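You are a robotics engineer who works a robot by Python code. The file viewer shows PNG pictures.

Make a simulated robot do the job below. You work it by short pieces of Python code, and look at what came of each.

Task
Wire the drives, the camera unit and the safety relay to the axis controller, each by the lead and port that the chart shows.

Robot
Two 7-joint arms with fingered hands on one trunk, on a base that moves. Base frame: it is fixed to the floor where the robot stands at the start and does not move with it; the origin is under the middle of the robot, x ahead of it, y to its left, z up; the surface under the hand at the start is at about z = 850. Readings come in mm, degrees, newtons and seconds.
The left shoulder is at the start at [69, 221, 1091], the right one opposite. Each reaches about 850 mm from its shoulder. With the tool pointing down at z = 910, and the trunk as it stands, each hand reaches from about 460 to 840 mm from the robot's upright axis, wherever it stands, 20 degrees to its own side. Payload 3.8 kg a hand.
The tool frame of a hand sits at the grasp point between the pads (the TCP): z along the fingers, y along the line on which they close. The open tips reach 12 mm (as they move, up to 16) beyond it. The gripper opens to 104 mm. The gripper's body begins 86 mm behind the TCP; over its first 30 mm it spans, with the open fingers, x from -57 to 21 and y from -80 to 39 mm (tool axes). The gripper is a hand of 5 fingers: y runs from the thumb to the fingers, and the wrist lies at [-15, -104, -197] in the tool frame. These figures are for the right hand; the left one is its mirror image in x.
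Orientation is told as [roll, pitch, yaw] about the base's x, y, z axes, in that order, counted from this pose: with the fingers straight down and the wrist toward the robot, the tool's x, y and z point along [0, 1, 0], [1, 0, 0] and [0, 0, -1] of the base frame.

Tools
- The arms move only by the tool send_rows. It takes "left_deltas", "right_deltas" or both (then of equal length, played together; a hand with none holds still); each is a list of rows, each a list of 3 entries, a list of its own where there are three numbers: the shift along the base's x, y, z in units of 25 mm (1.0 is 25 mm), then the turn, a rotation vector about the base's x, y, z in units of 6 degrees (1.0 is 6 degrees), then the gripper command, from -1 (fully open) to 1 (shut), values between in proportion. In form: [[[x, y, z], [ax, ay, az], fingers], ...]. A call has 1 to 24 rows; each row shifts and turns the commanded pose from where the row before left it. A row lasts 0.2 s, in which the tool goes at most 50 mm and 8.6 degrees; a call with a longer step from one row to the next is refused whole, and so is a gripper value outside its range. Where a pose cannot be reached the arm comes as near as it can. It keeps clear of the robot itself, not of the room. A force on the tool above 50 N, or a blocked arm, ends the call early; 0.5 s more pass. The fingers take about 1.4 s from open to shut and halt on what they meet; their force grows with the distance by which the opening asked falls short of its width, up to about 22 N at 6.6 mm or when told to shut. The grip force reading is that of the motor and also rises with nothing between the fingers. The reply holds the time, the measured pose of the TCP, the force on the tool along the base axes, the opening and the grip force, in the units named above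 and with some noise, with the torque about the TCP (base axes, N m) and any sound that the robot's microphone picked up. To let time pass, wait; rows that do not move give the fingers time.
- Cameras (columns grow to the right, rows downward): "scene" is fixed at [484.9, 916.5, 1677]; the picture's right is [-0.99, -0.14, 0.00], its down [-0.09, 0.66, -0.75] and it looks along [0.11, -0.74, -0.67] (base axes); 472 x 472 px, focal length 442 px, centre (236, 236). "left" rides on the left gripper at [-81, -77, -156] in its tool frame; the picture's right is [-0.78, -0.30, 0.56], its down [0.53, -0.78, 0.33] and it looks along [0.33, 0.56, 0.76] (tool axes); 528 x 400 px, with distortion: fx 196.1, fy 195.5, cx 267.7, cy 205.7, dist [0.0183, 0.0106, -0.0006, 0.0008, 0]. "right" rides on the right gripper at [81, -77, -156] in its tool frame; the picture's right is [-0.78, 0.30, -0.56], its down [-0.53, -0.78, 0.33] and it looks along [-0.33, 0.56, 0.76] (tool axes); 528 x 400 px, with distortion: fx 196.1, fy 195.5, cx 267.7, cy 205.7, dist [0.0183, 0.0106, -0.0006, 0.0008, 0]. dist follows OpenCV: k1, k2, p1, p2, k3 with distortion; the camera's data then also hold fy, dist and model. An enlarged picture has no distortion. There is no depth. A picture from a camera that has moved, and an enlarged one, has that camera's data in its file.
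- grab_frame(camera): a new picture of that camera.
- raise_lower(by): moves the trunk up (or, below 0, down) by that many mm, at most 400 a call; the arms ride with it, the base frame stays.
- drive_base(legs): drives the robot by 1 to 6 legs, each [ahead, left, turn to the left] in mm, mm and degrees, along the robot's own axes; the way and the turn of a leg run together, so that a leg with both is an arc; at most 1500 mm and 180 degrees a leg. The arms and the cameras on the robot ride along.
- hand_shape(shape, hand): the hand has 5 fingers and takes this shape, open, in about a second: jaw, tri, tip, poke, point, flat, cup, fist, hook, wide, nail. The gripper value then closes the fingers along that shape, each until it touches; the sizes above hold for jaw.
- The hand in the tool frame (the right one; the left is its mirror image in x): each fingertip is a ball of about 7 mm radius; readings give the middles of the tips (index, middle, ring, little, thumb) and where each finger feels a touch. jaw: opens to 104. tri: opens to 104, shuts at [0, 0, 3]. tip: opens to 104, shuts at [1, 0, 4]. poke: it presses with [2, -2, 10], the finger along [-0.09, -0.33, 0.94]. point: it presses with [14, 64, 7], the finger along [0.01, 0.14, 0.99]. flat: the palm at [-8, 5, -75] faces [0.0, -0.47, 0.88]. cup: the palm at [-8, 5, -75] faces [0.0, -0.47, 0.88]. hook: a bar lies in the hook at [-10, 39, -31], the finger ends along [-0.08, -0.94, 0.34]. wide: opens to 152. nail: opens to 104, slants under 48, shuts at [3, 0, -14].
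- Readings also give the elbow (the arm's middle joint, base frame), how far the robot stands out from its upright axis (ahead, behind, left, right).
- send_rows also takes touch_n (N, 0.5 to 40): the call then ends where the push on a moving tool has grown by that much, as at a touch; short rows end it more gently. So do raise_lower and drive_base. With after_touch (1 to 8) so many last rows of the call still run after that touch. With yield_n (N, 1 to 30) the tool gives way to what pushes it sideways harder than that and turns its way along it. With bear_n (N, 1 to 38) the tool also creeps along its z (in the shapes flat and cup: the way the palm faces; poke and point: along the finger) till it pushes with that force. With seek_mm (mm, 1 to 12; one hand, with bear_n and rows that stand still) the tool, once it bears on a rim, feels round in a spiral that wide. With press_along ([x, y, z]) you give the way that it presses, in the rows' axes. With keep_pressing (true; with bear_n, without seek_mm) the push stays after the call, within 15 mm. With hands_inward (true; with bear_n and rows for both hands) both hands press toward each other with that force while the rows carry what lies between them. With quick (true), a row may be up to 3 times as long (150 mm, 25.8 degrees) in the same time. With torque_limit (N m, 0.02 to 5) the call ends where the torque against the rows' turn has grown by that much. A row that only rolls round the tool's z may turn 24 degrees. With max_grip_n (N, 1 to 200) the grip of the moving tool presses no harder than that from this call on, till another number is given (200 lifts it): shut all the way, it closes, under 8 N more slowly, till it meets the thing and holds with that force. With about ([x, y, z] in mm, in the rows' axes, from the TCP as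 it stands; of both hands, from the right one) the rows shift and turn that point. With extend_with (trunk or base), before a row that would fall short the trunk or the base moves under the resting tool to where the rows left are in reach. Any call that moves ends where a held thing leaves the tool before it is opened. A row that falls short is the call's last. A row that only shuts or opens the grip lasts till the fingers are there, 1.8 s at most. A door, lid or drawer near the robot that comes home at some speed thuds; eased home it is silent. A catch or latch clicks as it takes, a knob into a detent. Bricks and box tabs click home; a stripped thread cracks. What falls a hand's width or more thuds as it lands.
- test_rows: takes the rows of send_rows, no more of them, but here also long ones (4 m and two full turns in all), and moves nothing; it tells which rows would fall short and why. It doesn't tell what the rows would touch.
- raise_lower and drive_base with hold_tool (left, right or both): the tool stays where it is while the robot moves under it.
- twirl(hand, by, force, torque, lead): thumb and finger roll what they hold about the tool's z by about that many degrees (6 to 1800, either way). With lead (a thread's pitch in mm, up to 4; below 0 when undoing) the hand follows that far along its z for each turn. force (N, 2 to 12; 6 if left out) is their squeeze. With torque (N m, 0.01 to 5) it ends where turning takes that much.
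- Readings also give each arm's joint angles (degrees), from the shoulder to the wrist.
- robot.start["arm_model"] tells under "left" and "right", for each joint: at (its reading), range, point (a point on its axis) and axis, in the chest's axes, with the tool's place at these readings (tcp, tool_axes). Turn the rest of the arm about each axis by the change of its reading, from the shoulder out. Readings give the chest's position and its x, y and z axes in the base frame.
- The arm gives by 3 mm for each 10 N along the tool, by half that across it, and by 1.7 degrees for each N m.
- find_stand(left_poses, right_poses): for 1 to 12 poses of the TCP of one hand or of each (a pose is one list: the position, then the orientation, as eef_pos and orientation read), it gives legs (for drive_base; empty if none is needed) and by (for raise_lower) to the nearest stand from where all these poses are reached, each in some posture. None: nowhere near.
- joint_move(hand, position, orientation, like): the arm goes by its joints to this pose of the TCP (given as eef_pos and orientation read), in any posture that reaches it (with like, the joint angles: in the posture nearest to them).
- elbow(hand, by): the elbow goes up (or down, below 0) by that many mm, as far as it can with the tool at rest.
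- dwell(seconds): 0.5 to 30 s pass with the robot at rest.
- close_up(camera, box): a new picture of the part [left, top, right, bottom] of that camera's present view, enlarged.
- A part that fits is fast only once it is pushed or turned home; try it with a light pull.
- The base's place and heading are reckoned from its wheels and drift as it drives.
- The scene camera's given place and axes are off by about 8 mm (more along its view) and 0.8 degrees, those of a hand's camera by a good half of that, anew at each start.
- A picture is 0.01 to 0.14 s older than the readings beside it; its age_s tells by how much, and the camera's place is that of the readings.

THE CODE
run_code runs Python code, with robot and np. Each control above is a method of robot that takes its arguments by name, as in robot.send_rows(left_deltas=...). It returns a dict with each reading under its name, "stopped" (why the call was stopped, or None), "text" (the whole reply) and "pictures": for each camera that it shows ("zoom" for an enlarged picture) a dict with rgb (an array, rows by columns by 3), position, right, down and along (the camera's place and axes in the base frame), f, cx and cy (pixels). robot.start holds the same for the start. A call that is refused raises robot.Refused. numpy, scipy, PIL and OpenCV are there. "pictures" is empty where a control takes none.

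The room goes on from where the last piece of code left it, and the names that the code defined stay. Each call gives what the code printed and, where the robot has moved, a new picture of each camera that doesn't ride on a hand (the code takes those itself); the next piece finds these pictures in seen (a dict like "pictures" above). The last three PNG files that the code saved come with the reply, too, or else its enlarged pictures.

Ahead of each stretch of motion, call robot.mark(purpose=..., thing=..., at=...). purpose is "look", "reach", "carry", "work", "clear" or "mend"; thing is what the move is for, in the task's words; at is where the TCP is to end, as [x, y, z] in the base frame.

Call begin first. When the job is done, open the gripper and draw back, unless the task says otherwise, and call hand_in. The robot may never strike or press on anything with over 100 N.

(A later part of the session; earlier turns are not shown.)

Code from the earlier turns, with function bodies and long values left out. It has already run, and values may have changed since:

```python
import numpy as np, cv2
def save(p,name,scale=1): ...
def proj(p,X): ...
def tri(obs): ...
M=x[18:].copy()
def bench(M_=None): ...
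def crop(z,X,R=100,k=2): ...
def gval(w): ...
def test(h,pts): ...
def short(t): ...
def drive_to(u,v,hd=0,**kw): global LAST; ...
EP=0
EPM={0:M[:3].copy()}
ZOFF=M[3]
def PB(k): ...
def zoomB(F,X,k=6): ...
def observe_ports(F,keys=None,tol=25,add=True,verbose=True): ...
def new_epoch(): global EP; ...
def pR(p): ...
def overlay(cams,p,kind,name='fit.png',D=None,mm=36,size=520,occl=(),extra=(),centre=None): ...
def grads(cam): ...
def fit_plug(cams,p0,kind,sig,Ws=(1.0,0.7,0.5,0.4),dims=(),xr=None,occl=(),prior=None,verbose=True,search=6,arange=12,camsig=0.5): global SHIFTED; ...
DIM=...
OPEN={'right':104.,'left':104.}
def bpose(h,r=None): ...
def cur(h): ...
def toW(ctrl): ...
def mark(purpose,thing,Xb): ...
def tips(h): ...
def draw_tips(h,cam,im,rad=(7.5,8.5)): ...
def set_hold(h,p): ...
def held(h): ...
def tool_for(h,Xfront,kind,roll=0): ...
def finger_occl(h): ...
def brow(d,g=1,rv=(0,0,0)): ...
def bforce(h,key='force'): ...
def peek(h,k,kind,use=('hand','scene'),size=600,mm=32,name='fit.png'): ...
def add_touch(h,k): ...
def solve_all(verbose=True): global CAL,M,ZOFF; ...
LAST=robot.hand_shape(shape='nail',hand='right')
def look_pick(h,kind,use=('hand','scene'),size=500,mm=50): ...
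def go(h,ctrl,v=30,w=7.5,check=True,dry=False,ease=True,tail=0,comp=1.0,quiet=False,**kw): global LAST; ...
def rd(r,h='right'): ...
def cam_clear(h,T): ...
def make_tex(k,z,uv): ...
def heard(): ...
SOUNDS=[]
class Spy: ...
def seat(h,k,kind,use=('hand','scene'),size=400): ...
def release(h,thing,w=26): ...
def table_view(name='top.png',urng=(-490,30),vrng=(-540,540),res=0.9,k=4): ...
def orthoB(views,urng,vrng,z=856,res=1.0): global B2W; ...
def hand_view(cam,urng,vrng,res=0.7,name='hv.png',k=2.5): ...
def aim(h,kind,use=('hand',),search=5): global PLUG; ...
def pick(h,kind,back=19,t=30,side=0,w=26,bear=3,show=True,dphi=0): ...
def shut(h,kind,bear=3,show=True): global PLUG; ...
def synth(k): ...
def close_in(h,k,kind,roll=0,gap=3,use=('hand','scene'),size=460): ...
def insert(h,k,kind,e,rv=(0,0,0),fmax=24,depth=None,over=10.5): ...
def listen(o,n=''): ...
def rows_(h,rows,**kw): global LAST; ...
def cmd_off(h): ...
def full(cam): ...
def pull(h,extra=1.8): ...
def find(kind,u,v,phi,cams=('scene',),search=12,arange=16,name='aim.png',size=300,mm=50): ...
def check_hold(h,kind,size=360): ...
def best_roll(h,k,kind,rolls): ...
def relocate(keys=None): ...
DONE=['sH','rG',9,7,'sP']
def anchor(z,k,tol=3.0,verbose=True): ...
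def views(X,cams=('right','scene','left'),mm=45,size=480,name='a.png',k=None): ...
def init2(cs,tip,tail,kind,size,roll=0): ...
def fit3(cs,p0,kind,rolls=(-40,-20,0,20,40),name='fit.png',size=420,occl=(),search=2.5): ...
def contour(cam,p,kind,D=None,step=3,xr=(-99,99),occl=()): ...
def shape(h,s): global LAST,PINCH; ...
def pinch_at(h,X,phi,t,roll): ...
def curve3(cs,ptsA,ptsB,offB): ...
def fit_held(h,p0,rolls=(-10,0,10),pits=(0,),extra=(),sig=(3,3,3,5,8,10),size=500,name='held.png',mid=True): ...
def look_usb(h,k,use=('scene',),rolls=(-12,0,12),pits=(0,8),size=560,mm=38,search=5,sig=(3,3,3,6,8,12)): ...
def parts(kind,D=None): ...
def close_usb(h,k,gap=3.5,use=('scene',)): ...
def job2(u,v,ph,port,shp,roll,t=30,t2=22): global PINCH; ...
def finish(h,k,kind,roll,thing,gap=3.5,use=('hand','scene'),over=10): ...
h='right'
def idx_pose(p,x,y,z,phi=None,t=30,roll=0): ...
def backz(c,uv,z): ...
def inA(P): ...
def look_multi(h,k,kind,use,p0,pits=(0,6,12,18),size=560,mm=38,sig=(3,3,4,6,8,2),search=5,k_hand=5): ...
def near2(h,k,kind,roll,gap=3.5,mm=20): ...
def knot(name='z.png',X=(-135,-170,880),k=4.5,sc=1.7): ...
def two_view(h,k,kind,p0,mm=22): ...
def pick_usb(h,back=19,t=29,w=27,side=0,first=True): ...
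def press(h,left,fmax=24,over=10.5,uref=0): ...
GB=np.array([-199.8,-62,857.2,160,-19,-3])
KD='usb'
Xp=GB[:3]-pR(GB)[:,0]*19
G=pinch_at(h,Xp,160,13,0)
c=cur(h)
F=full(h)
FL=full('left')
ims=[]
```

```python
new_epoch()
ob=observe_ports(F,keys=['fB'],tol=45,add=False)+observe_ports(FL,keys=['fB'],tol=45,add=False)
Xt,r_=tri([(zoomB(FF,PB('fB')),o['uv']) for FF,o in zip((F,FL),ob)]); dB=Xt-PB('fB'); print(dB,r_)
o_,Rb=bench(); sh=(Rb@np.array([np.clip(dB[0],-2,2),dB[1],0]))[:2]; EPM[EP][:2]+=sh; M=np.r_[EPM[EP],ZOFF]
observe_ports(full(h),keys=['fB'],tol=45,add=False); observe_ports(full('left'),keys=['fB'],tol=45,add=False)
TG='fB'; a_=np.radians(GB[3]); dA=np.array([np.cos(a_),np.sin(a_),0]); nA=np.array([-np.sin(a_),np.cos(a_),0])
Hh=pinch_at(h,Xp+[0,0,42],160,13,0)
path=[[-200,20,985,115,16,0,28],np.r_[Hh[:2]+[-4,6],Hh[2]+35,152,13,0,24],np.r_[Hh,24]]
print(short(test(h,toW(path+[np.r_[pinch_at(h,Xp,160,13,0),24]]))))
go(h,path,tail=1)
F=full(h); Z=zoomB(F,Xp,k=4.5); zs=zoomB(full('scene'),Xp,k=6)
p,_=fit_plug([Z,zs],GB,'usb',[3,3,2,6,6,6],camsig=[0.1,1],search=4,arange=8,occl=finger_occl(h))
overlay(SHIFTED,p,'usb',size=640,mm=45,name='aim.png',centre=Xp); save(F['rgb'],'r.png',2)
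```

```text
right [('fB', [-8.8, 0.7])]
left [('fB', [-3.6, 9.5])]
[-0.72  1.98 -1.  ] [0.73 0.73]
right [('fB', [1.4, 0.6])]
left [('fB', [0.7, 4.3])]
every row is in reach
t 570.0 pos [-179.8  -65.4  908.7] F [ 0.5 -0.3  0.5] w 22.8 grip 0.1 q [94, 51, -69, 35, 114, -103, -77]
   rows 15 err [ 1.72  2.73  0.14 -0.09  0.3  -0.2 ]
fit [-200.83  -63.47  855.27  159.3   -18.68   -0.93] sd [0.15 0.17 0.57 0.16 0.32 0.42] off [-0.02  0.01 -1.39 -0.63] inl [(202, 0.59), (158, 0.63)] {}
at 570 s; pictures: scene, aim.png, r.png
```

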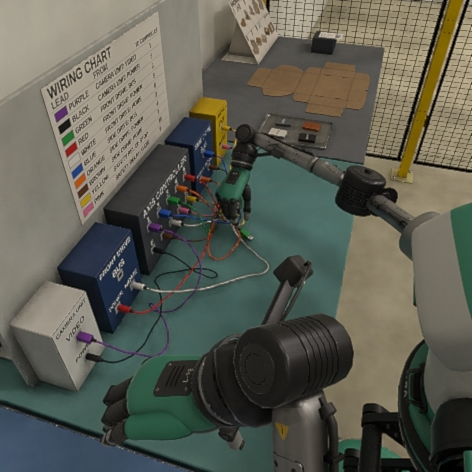

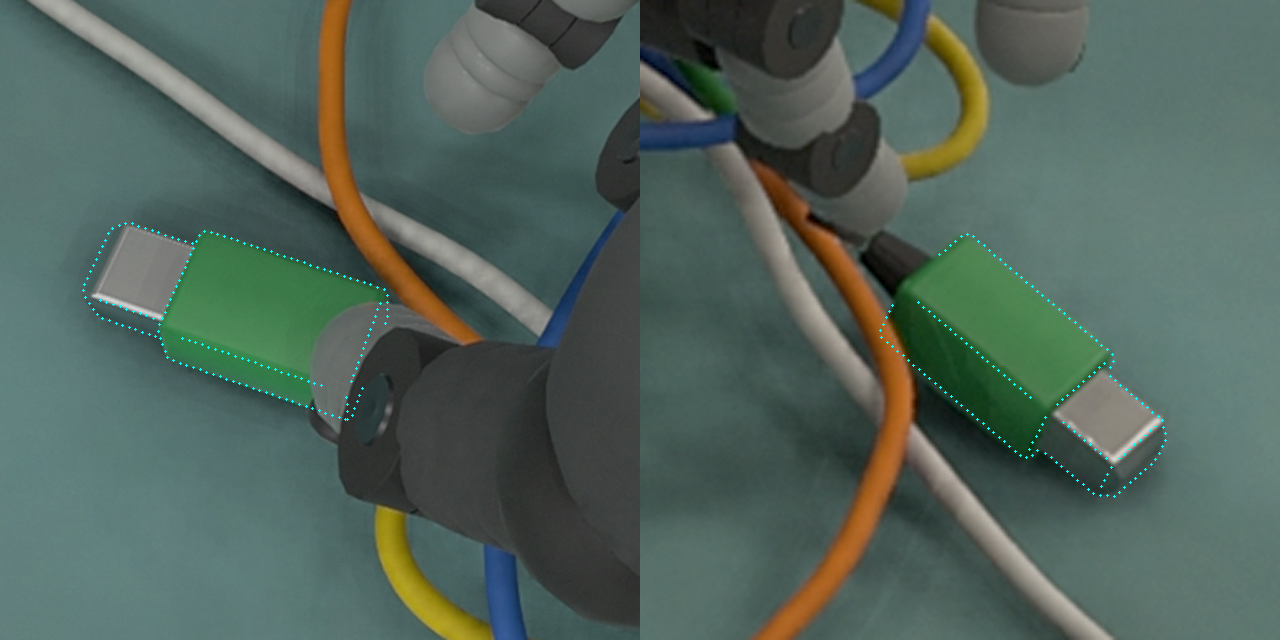

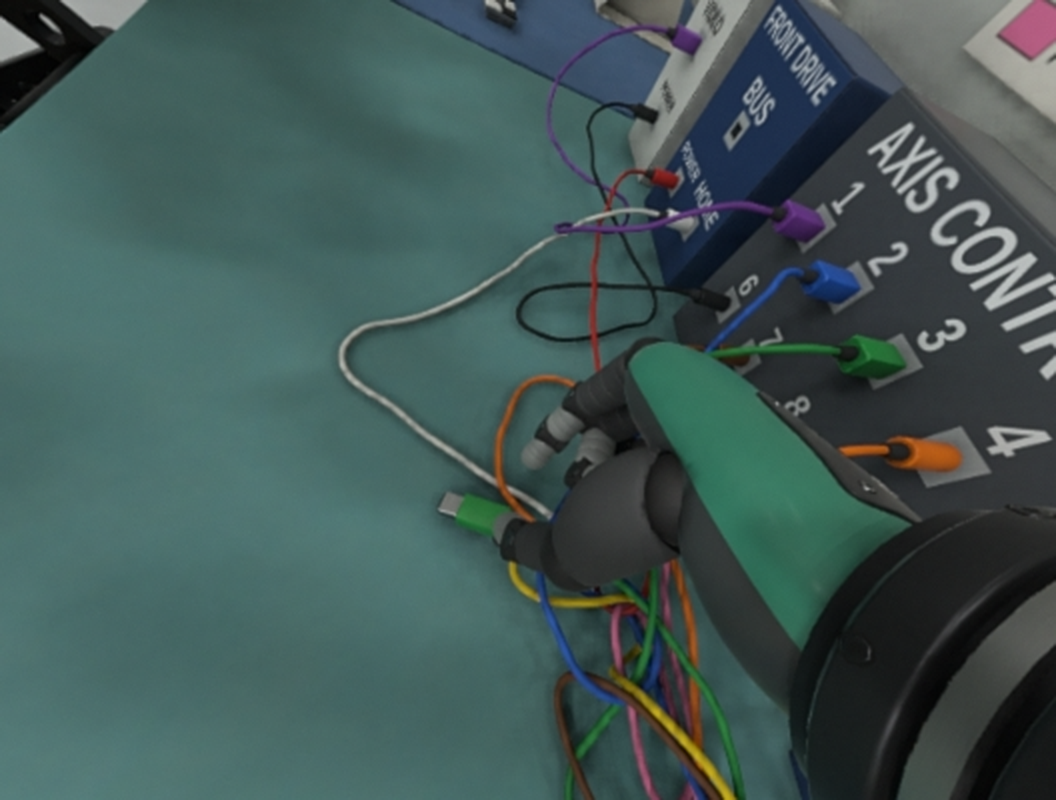

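```python
GB=p.copy(); cs=[]
for cam in SHIFTED:
    sc=cam['f']/((Xp-cam['position'])@cam['along']); Rr=int(45*sc); cs.append(crop(cam,Xp,R=Rr,k=640/2/Rr))
a_=np.radians(GB[3]); dA=np.array([np.cos(a_),np.sin(a_),0]); nA=np.array([-np.sin(a_),np.cos(a_),0]); GA=GB
def curve3(hand_pts,scene_poly):
    P=np.array(scene_poly,float)-[640,0]; S=np.vstack([np.linspace(a,b,30) for a,b in zip(P[:-1],P[1:])]); out=[]
    for uv in hand_pts:
        zz=np.arange(850,900,0.5); Xs=np.array([backz(cs[0],uv,z) for z in zz]); q=proj(cs[1],Xs); d=np.linalg.norm(q[:,None]-S[None],axis=2).min(1); out.append(Xs[d.argmin()])
    return inA(np.array(out))
print('white',curve3([(130,65),(200,113),(270,160),(400,232),(470,272)],[(1090,640),(985,530),(915,455),(850,370),(795,300),(760,215),(725,140)]))
print('orange',curve3([(330,60),(332,150),(352,220),(400,282),(450,325)],[(790,610),(850,545),(885,465),(900,400),(885,340),(850,275),(800,215),(760,170)]))
print(inA(tips(h)))
```

```text
white [[ 21.5 -29.8 851. ]
 [  8.8 -26.8 853. ]
 [ -3.6 -23.7 855.5]
 [-24.7 -19.1 863. ]
 [-35.8 -16.6 866.5]]
orange [[ -4.5 -36.6 868.5]
 [-12.4 -31.6 851. ]
 [-17.5 -17.8 862.5]
 [-26.7 -11.2 865.5]
 [-35.1  -7.6 868. ]]
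[[-18.7 -25.  904.6]
 [-40.1  -1.4 953.7]
 [-58.1   0.9 956.7]
 [-70.5   3.6 960.9]
 [-19.4  14.2 906.3]]
at 570 s; pictures: none, as the robot has not moved
```

```python
g=gval(24)
X1=np.r_[GB[:2],0]+dA*-1+nA*2.8
A=pinch_at(h,X1+[0,0,885],GB[3],13,0); B=pinch_at(h,X1+[0,0,867],GB[3],13,0)
go(h,[np.r_[A,24],np.r_[B,24]],v=13); T=inA(tips(h)[[0,4]]); print(T)
dy=float(np.clip(2.8-T[:,1].mean(),-3,3)); dz=860.5-T[:,2].mean()
rows_(h,[brow(dy*nA+[0,0,dz/2],g),brow(-2*dA+[0,0,dz/2],g)]+[brow(-4*dA+[0,0,0.3],g)]*4,touch_n=3); print(inA(tips(h)[[0,4]]))
F=full(h); Z=zoomB(F,Xp,k=4.5); zs=zoomB(full('scene'),Xp,k=6)
p,_=fit_plug([Z,zs],GB,'usb',[5,5,2,8,8,8],camsig=[0.1,1],search=7,arange=10,occl=finger_occl(h))
overlay(SHIFTED,p,'usb',size=640,mm=45,name='aim.png',centre=Xp); print(((tips(h)[[0,4]]-p[:3])@pR(p)).round(1))
```

```text
t 571.5 pos [-199.8  -67.3  869. ] F [-0.1 -0.2  0.3] w 22.8 grip 0.0 q [86, 58, -67, 47, 116, -97, -75]
   rows 5 err [-0.39 -0.84 -1.18  0.11  0.    0.3 ]
[[ -0.8 -16.2 864.7]
 [ -1.2  23.  866.8]]
t 573.3 pos [-183.9  -71.3  866. ] F [-1.1  0.6  0.2] w 22.8 grip 0.0 q [89, 52, -68, 35, 113, -99, -80]
[[-17.1 -18.  861.7]
 [-17.5  21.2 863.8]]
fit [-199.16  -63.71  856.68  157.24  -13.79   -0.56] sd [0.13 0.13 0.29 0.16 0.33 0.35] off [ 0.    0.   -0.05  1.24] inl [(238, 0.66), (147, 0.62)] {}
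[[-15.6 -18.2   1.2]
 [-17.8  20.9   3.2]]
at 573 s; pictures: scene, aim.png
```

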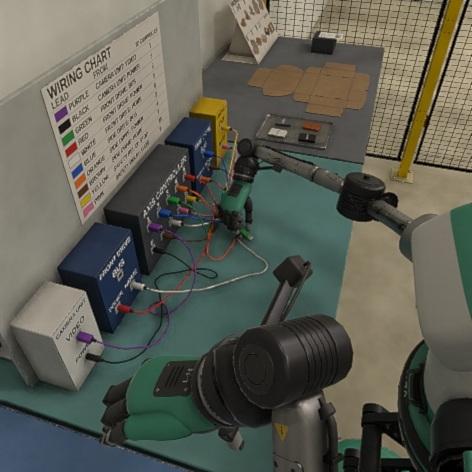

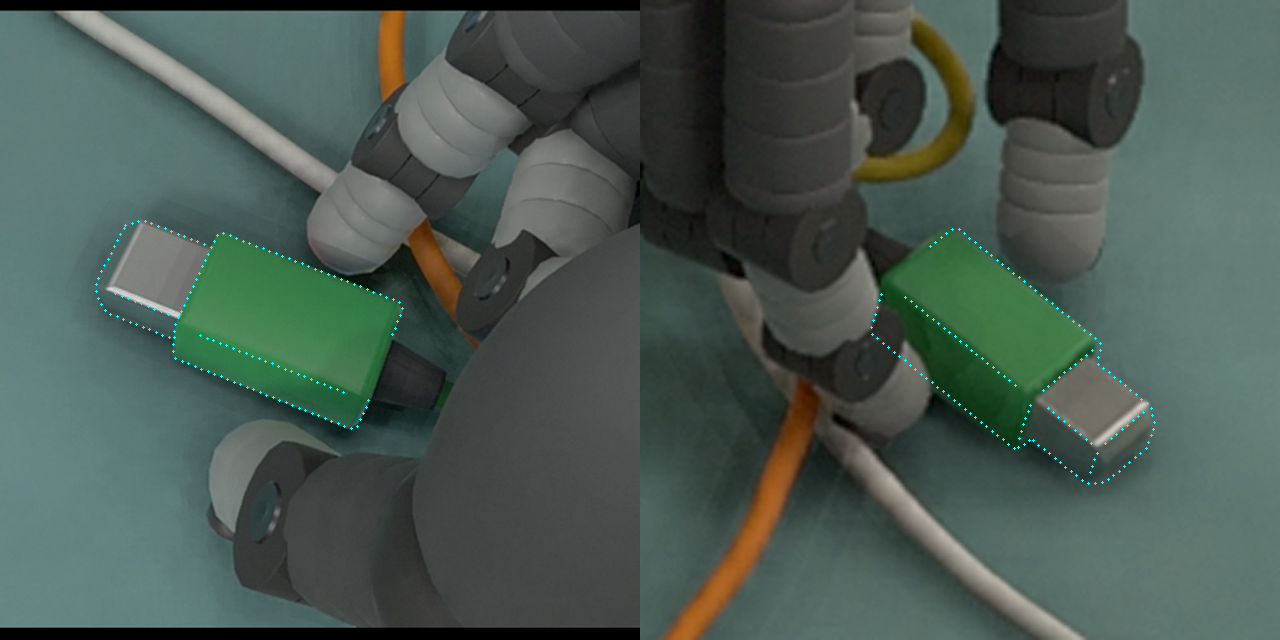

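```python
GB=p.copy()
rows_(h,[brow(-2.2*dA-0.3*nA+[0,0,-0.3],g,-nA*1.5+[0,0,-1]),brow(-2.0*dA+[0,0,-0.3],gval(20),-nA*1.5+[0,0,-1]),brow([0,0,0],1)]); OPEN[h]=0
zs=zoomB(full('scene'),Xp,k=6)
p=fit_held(h,GB,rolls=(0,),extra=[zs],sig=(3,3,2,5,6,6),size=560); print(cur(h))
```

```text
t 575.0 pos [-177.9  -73.8  864.6] F [ 0.5  0.5 -0.1] w 15.7 grip 22.2 q [92, 44, -69, 21, 111, -103, -83]
   > right_touch: [[0.8, 9.8, 2.7], -, -, -, [0.3, -6.9, 1.9]]
held [-200.27  -64.04  856.49  156.09  -10.97    0.81] 1.16 tips [-22.9 -13.4   1.7 -24.9  12.1   1.6]
in hand: front [21.26  0.43 14.49] axis [0.89 0.02 0.45]
[-177.89  -73.81  864.6   157.41   15.9     0.1     0.  ]
at 575 s; pictures: scene, held.png
```

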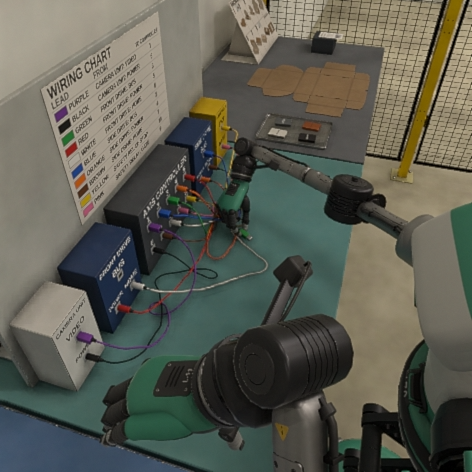

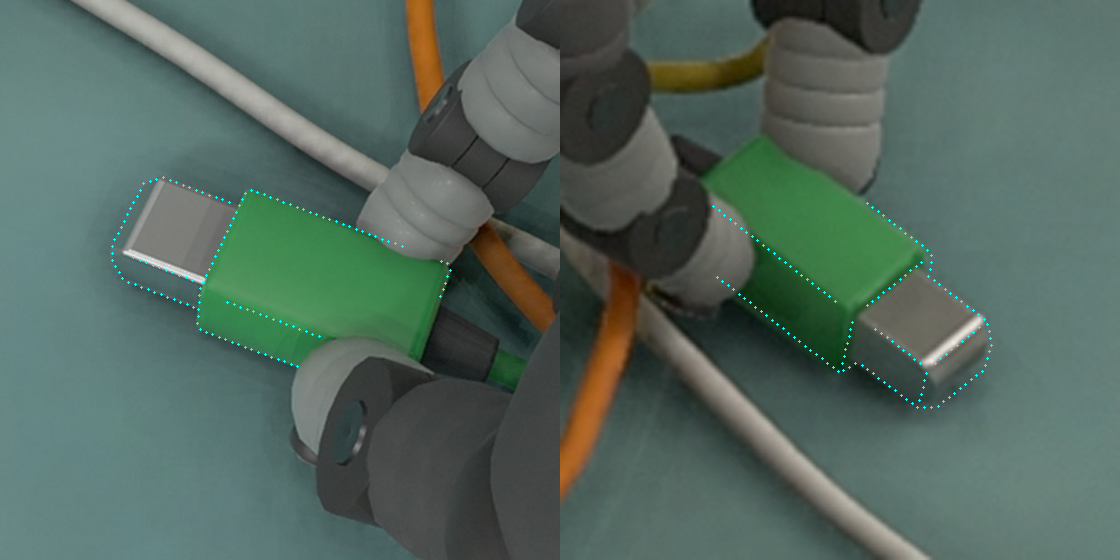

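```python
pre=tool_for(h,PB(TG)-[DIM[KD]['Lp']+22,0,0],KD); pre[5]=0; print(pre)
mark('carry','green lead plug to front drive BUS',pre)
c=cur(h)
go(h,[np.r_[c[:3]+[-12,6,18],c[3]-3,17,0,0],[-215,-30,915,135,20,0,0],[-215,25,935,118,22,0,0]],v=22,ease=False)
print(bforce(h))
if np.linalg.norm(bforce(h))<3:
    go(h,[[-210,100,958,105,24,0,0],[-190,185,975,98,25,0,0]],v=18,touch_n=4,ease=False,comp=0)
print(bforce(h),LAST['stopped']); knot(X=(-125,-110,880),k=4,sc=2.2)
```

```text
[-60.42 259.9  973.4    1.31  26.85   0.     0.  ]
t 577.1 pos [-212.1   24.4  935.1] F [-0.   0.1 -0.3] w 15.5 grip 22.5 q [84, 80, -66, 91, 118, -66, -15]
   > right_touch: [[1.1, 8.6, 3.7], -, -, -, [0.5, -7.6, 1.6]]
   rows 7 err [ 2.91 -0.63  0.1   0.21  0.1   0.1 ]
[-0.02  0.1  -0.3 ]
t 584.4 pos [-192.9  185.7  976.5] F [ 1.1 -1.  -0.9] w 15.5 grip 22.1 q [91, 70, -68, 112, 88, -58, 42]
   > right_touch: [[1.1, 9.0, 2.8], -, -, -, [0.0, -7.2, 1.5]]
   rows 10 err [-2.85  0.68  1.5  -0.09  0.2  -0.  ]
[ 1.09 -1.03 -0.9 ] None
at 584 s; pictures: scene, z.png
```

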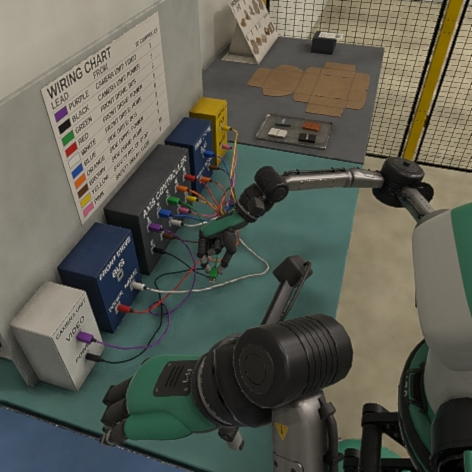

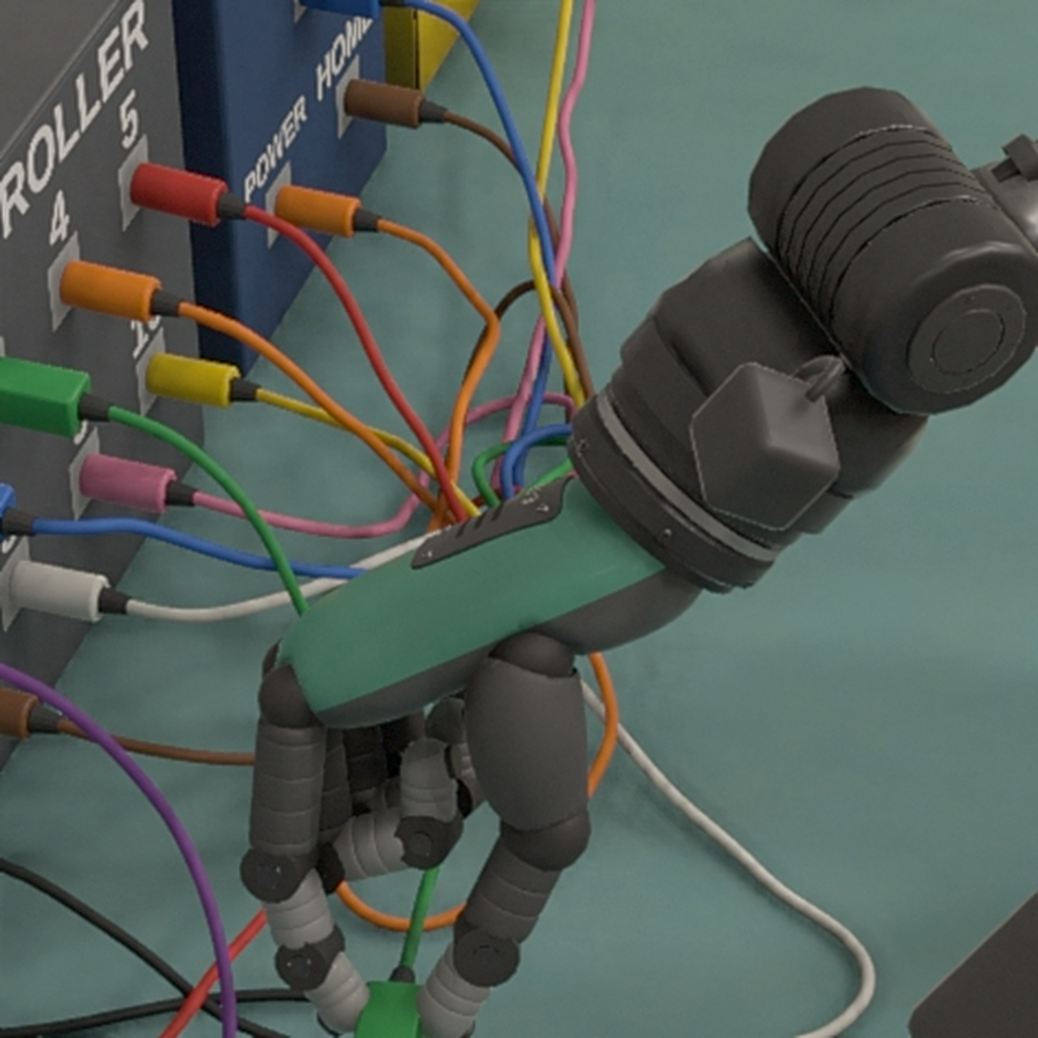

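```python
go(h,[[-165,255,984,93,26,0,0],[-135,325,986,87,26,0,0]],v=18,touch_n=4,ease=False,comp=0)
print(bforce(h),LAST['stopped']); knot(X=(-125,-90,880),k=3.5,sc=2.2)
zs=zoomB(full('scene'),held(h)[:3],k=6); p=fit_held(h,held(h),rolls=(0,),pits=(0,-8,8),extra=[zs],sig=(4,4,4,6,8,6),size=420)
```

```text
t 590.1 pos [-147.2  295.7  983. ] F [-0.  -4.1 -0.4] w 15.5 grip 21.7 q [97, 49, -74, 106, 70, -64, 69]
   > right_touch: [[1.1, 8.9, 3.0], -, -, -, [0.1, -7.2, 2.1]]
   > stopped in row 8 (right hand): touch as t
   rows 9 err [-12.19 -29.32  -3.     2.11  -0.5    0.2 ]
[-0.   -4.06 -0.4 ] stopped in row 8 (right hand): the force on the tool changed by as much as was asked; the commanded pose now lies on the row's line, as far along as the tool got
held [-146.73  317.63  975.71   90.98    0.06    0.57] 1.42 tips [-20.1 -12.5   5.5 -20.4  13.3   5.5]
in hand: front [16.68  0.15 16.03] axis [ 0.9  -0.03  0.43]
at 592 s; pictures: scene, z.png, held.png
```

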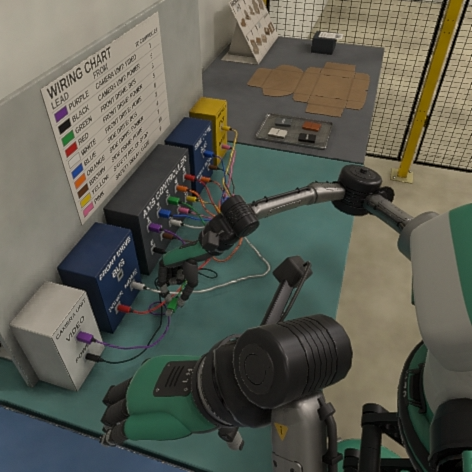

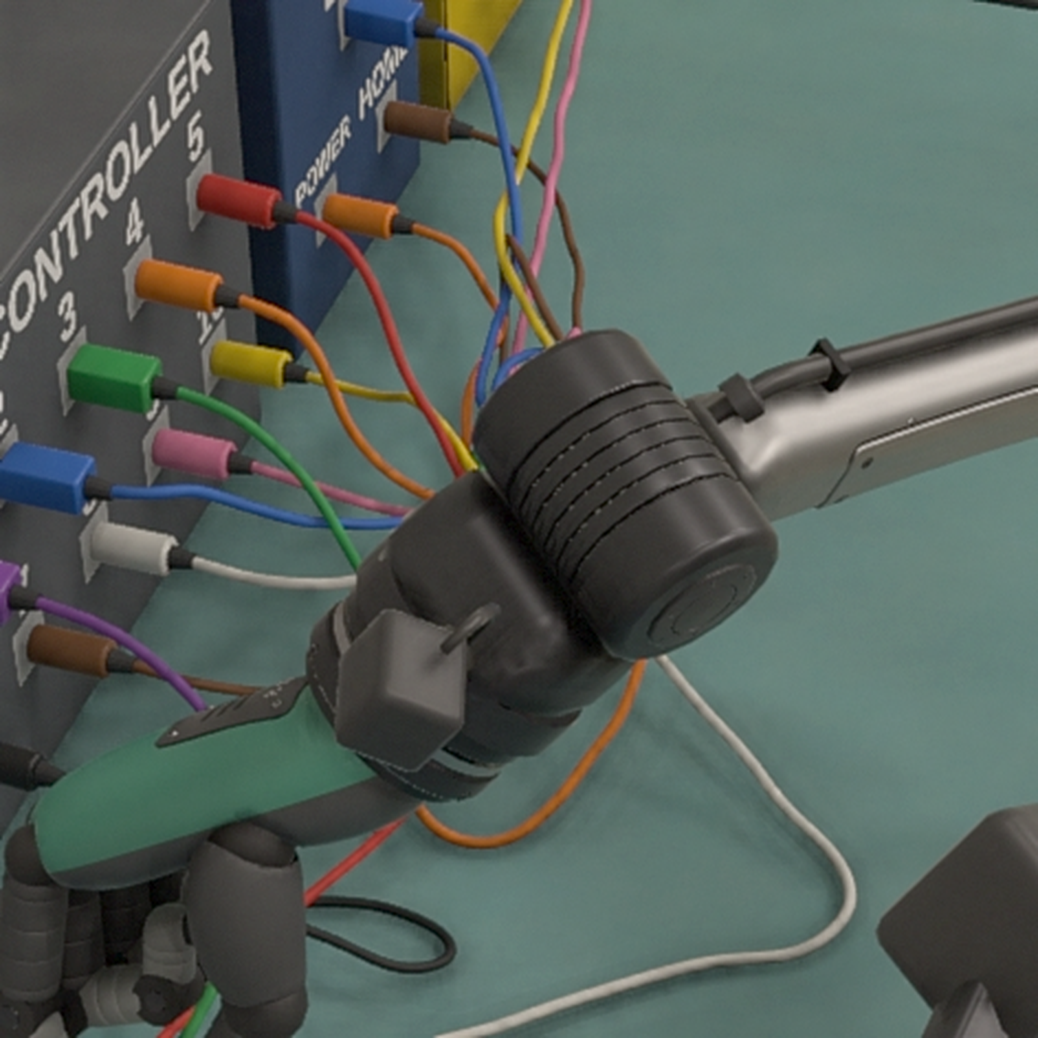

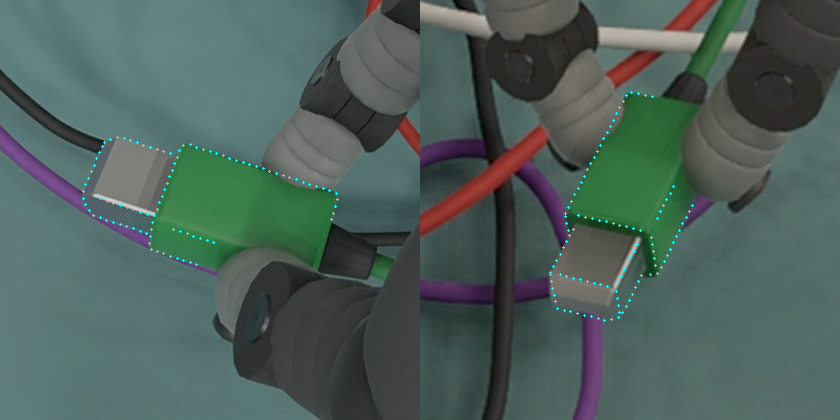

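```python
go(h,[[-141,315,984,88,26,0,0],[-135,332,984,86,26,0,0]],v=7,touch_n=3,ease=False,comp=0)
print(bforce(h),LAST['stopped'],cur(h)); knot(X=(-125,-90,880),k=3.5,sc=2.2)
```

```text
t 596.8 pos [-135.   329.6  983.8] F [ 0.5 -5.2 -0.4] w 15.5 grip 22.1 q [98, 42, -75, 103, 65, -66, 75]
   > right_touch: [[0.9, 9.5, 3.0], -, -, -, [-1.0, -6.1, 2.1]]
   rows 6 err [-0.04 -2.43 -0.2   0.51 -0.1  -0.3 ]
[ 0.5  -5.19 -0.4 ] None [-135.04  329.57  983.8    86.51   25.9    -0.3     0.  ]
at 598 s; pictures: scene, z.png
```

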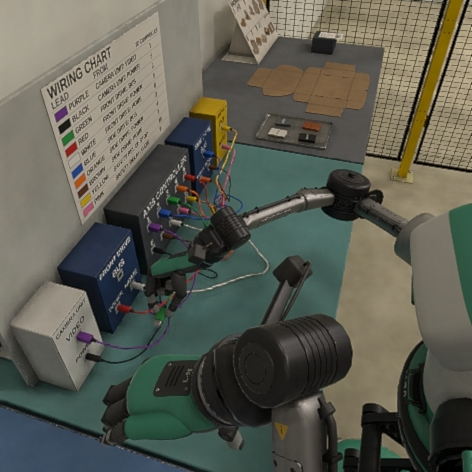

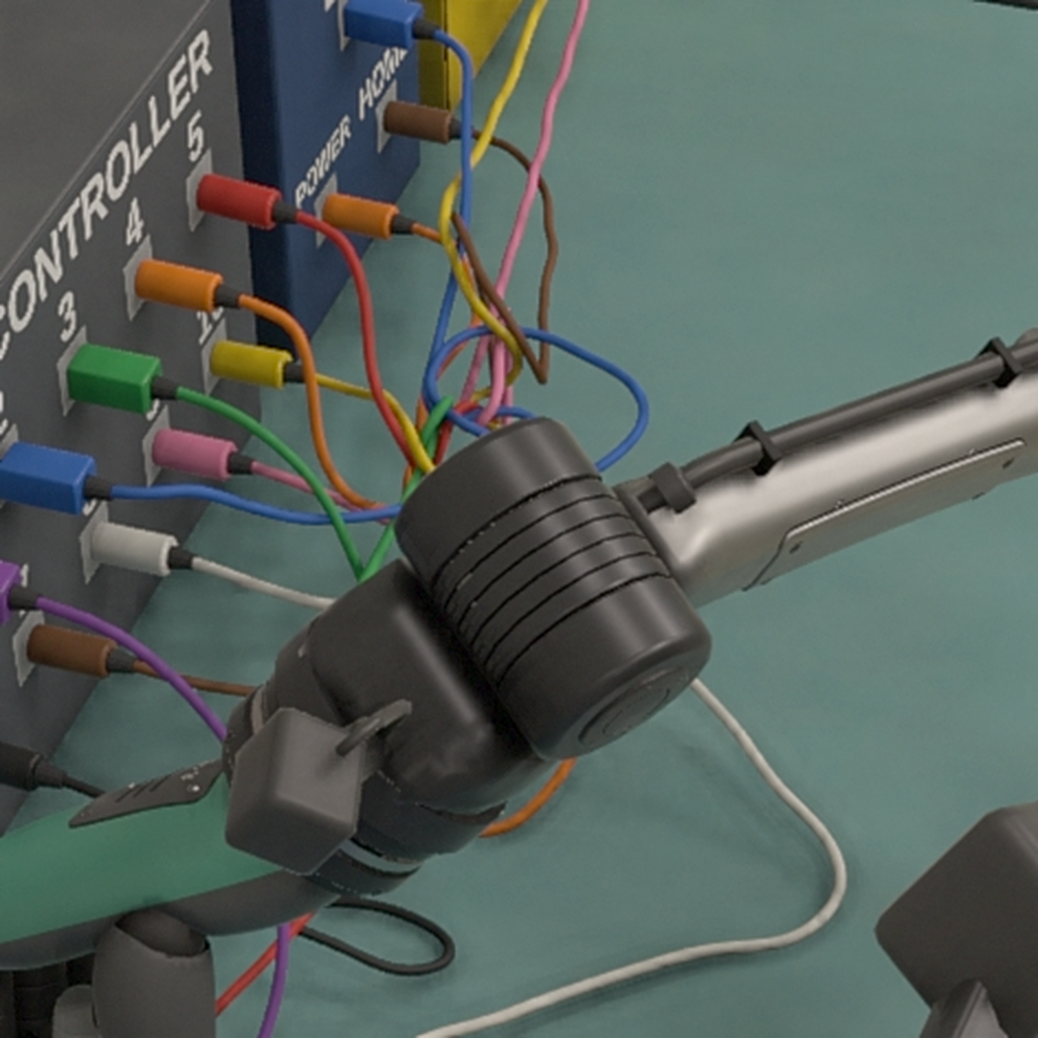

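```python
pre=tool_for(h,PB(TG)-[DIM[KD]['Lp']+21,0,0],KD); pre[5]=0
go(h,[[-125,318,982,65,26,0,0],[-104,280,978,22,26,0,0],np.r_[pre[:3]+[-20,2,2],pre[3]+1,pre[4:6],0],pre],v=20,tail=1,comp=0.5)
print(held(h)); p,e=look_usb(h,TG,use=('scene',),pits=(0,8,-6))
knot(X=(-110,-90,900),k=3.5,sc=2.2)
```

```text
t 603.4 pos [-56.1 263.3 975.7] F [ 0.3 -0.  -0.2] w 15.4 grip 21.7 q [103, 9, -82, 62, 44, -112, 141]
   > right_touch: [[1.1, 10.3, 3.2], -, -, -, [0.8, -6.5, 2.5]]
   rows 15 err [-0.22  2.36 -1.68 -0.31  0.44  0.2 ]
[-34.07 262.31 968.56  -0.32   0.46   0.56]
  anchor right [ 1.38 -1.65] mm, score 0.85
tip-hole [-23.76   4.05  -3.16] yaw,pitch,roll [ 1.65 -3.95  2.58] [0.72 0.57]
in hand: front [14.01 -1.12 15.58] axis [ 0.86 -0.07  0.5 ]
tips [-18.4 -13.    5.3 -18.4  11.1   4.9]
at 604 s; pictures: scene, fit.png, z.png
```

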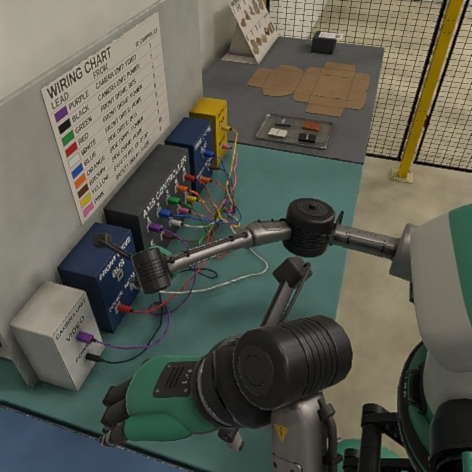

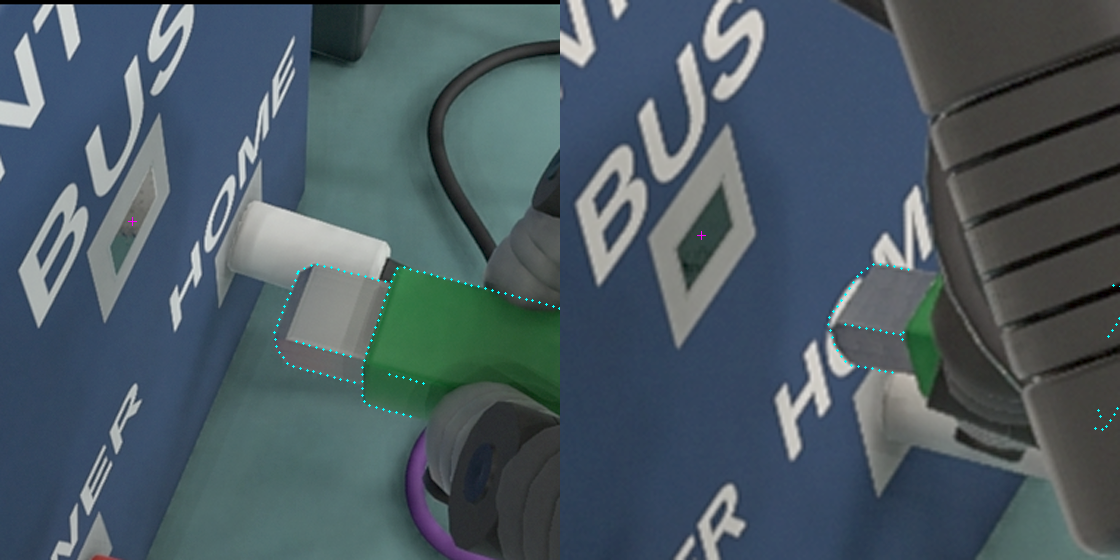

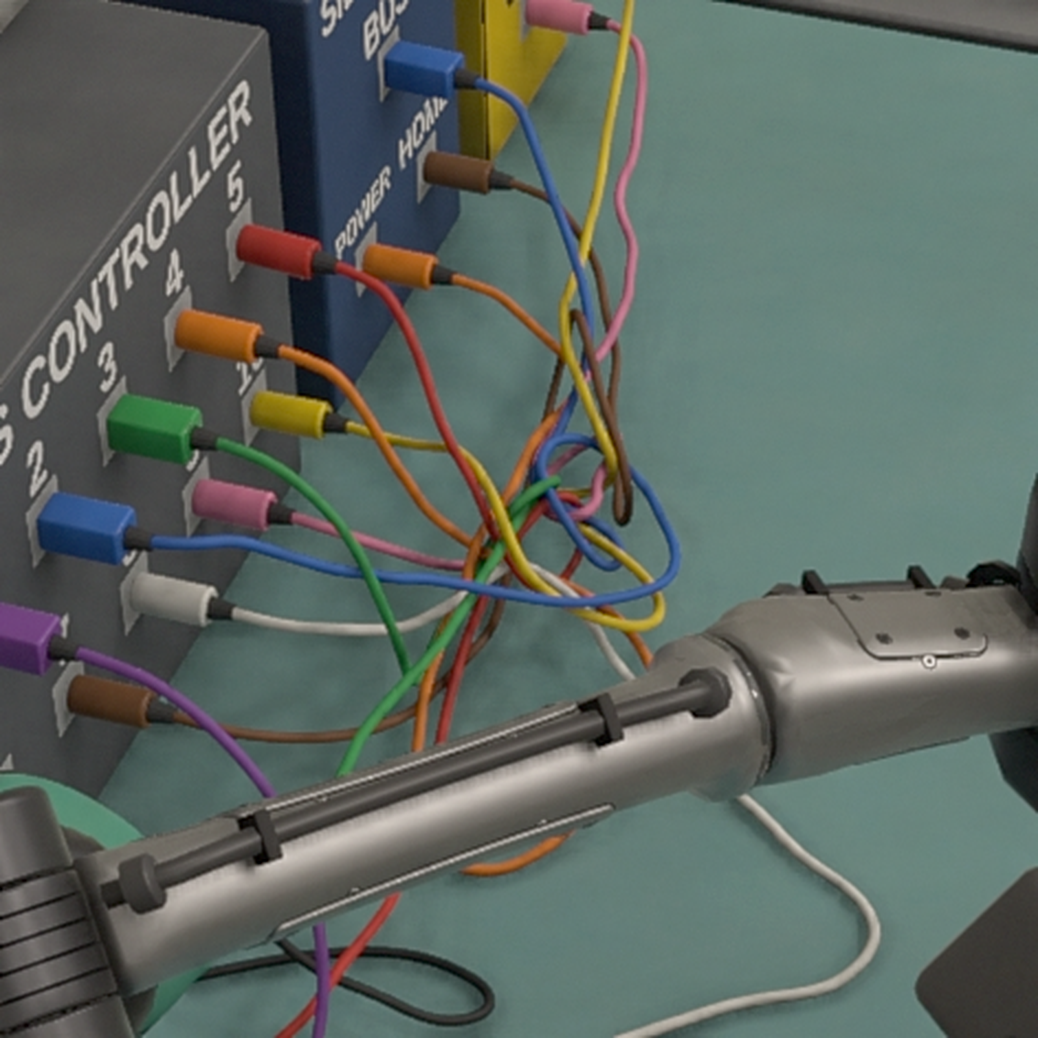

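```python
p,e=close_usb(h,TG,gap=4,use=('scene',))
E=tool_for(h,PB(TG)+[11,0,0],'usb'); E[3]-=7; print(short(test(h,toW([E]))),cur(h))
```

```text
camera clear 95.8 every row is in reach
t 605.1 pos [-38.  260.4 975.9] F [-0.9 -0.6 -0.4] w 15.4 grip 22.0 q [103, 6, -84, 56, 40, -110, 142]
   > right_touch: [[0.8, 10.0, 3.3], -, -, -, [0.8, -6.4, 1.8]]
   rows 6 err [-1.17 -0.01 -0.7   0.03 -0.41 -0.09]
  anchor right [ 0.59 -0.55] mm, score 0.82
tip-hole [-4.8   1.1  -0.55] yaw,pitch,roll [-0.09 -0.58 -0.39] [0.77 0.61]
in hand: front [14.53 -2.26 15.34] axis [ 0.86 -0.07  0.5 ]
tips [-18.8 -14.2   4.7 -18.8   9.9   4.5]
every row is in reach [-38.   260.44 975.9   -3.79  29.6   -2.2    0.  ]
at 605 s; pictures: scene, fit.png
```

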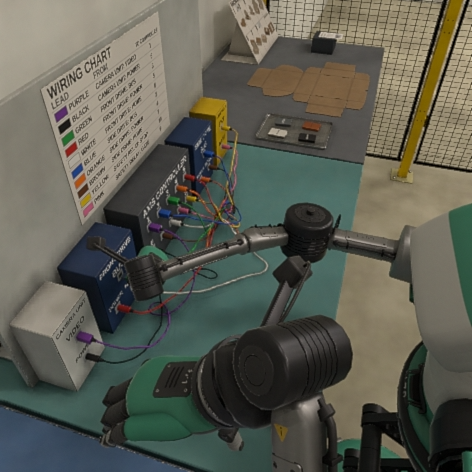

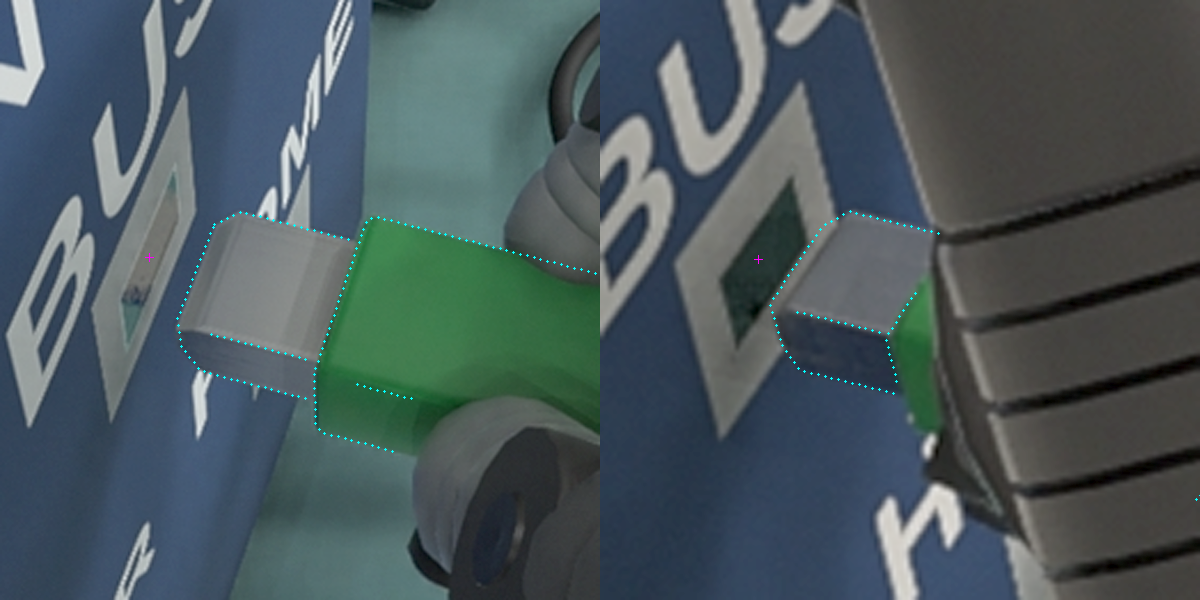

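```python
def press(h,left,fmax=24,over=10.5,uref=0):
    sv=0.14; n0=len(SOUNDS); F=bforce(h)
    L=left+over-max(0,-F[0])/1.8; lat=np.clip(F[1:]/2.5,-1.5,1.5)*(np.abs(F[1:])>1.4); dz=-0.2*over
    rows_(h,[brow([L/4,sv*over*0.25+lat[0],lat[1]+dz*0.25],1,[0,0,-1]),brow([L/4,sv*over*0.45,dz*0.4],1,[0,0,-2]),brow([L/4,sv*over*0.2,dz*0.25],1,[0,0,-2]),brow([L/4,sv*over*0.1,dz*0.1],1,[0,0,-2])],touch_n=fmax)
    print('   in by',round(bpose(h)[0][0]-uref,1),LAST[h+'_fingertips'][0],LAST[h+'_fingertips'][4]); cmd_off(h); return len(SOUNDS)>n0
mark('work','green lead plug into front drive BUS',tool_for(h,PB(TG),KD))
ok=insert(h,TG,KD,e*[1,0.8,1],over=10)
if ok: pull(h); DONE.append(TG)
seat(h,TG,KD,size=520,use=('hand','scene')); print(ok, tips(h)[[0,4]]-PB(TG))
```

```text
t 606.6 pos [-28.1 260.  977.1] F [-4.5 -0.7  0.1] w 15.2 grip 22.5 q [104, 4, -84, 51, 40, -108, 140]
   > right_touch: [[0.1, 10.5, 3.1], -, -, -, [-0.7, -5.8, 2.5]]
   in by 5.1
   SOUND rows heard: snap
t 608.0 pos [-14.9 260.  976.6] F [-11.4  -2.3   1.2] w 14.3 grip 21.8 q [105, -8, -84, 28, 39, -104, 138]
   > right_touch: [[0.3, 10.2, 2.4], -, -, -, [-3.2, -4.7, 1.2]]
   > heard: snap
   in by 18.3 [-0.1, 14.2, 3.2] [-3.8, -10.2, 1.2]
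t 609.0 pos [-18.3 259.8 975.1] F [1.9 0.1 1.1] w 14.2 grip 22.6 q [104, -5, -84, 34, 38, -106, 140]
   > right_touch: [[0.7, 9.6, 2.8], -, -, -, [-0.9, -6.2, 2.1]]
   pull: L 8.6 moved -3.4 F [1.9 0.1 1.1]
fit [  0.44 259.89 970.07  -0.61   1.89  -0.57] sd [0.36 0.21 0.25 0.49 0.89 0.87] off [ 0.03 -0.36  0.   -0.  ] inl [(103, 0.66), (59, 0.15)] {}
   seat [ 0.44 -0.11 -0.01 -0.61  1.89 -0.57]
True [[-17.76 -13.17   3.48]
 [-16.37  10.24   2.19]]
at 609 s; pictures: scene, fit.png
```

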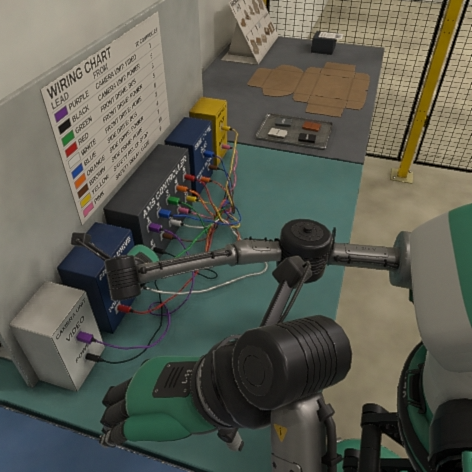

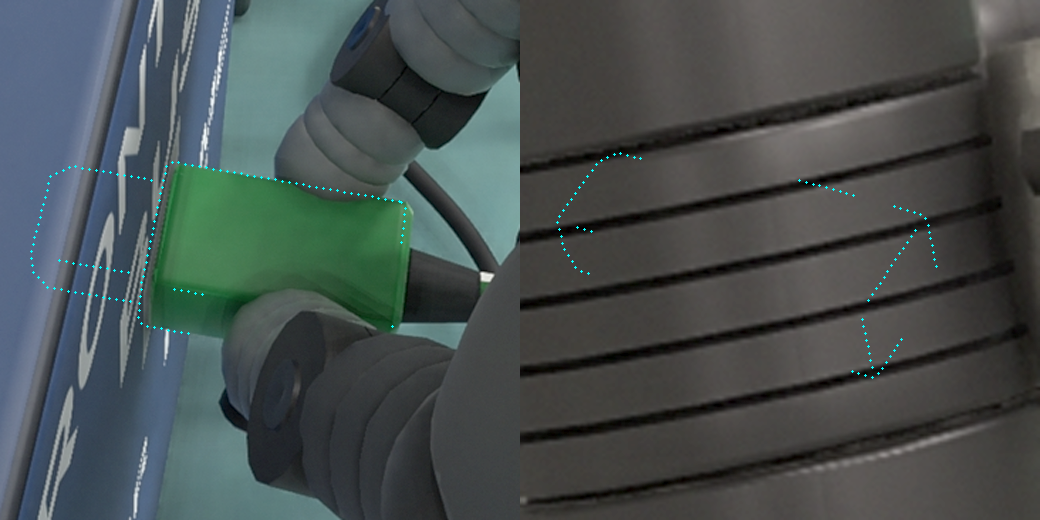

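```python
rows_(h,[brow([-1.7,0,0]),brow([0,0,0])]); F_=bforce(h); print(F_)
if F_[0]>3:
    release(h,'green lead plug',w=32); c=cur(h)
    mark('clear','hand, away from the wired units',[-270,110,1070])
    go(h,[np.r_[c[:3]+[-14,0,28],c[3:6],36],[-120,235,1050,15,25,0,70],[-270,110,1070,70,22,0,104]],tail=1)
    F=full(h); save(F['rgb'],'r.png',2)
    table_view(name='top.png',urng=(-400,30),vrng=(-520,500),res=0.75)
```

```text
t 609.6 pos [-20.4 261.3 973.9] F [ 5.3 -1.3  1.7] w 13.8 grip 21.7 q [104, -4, -83, 36, 38, -107, 140]
   > right_touch: [[1.1, 9.1, 3.2], -, -, -, [-0.2, -6.7, 1.9]]
[ 5.3  -1.31  1.7 ]
t 610.7 pos [-20.4 261.6 974.3] F [ 0.7  0.4 -0.4] w 29.5 grip 0.1 q [104, -5, -83, 35, 38, -107, 140]
t 614.0 pos [-269.1  110.8 1069.8] F [ 0.3  0.2 -0.8] w 96.6 grip 0.1 q [117, 86, -76, 129, 84, -78, 72]
   rows 15 err [ 0.89  0.85 -0.2  -0.09  0.1  -0.  ]
at 617 s; pictures: scene, r.png, top.png
```

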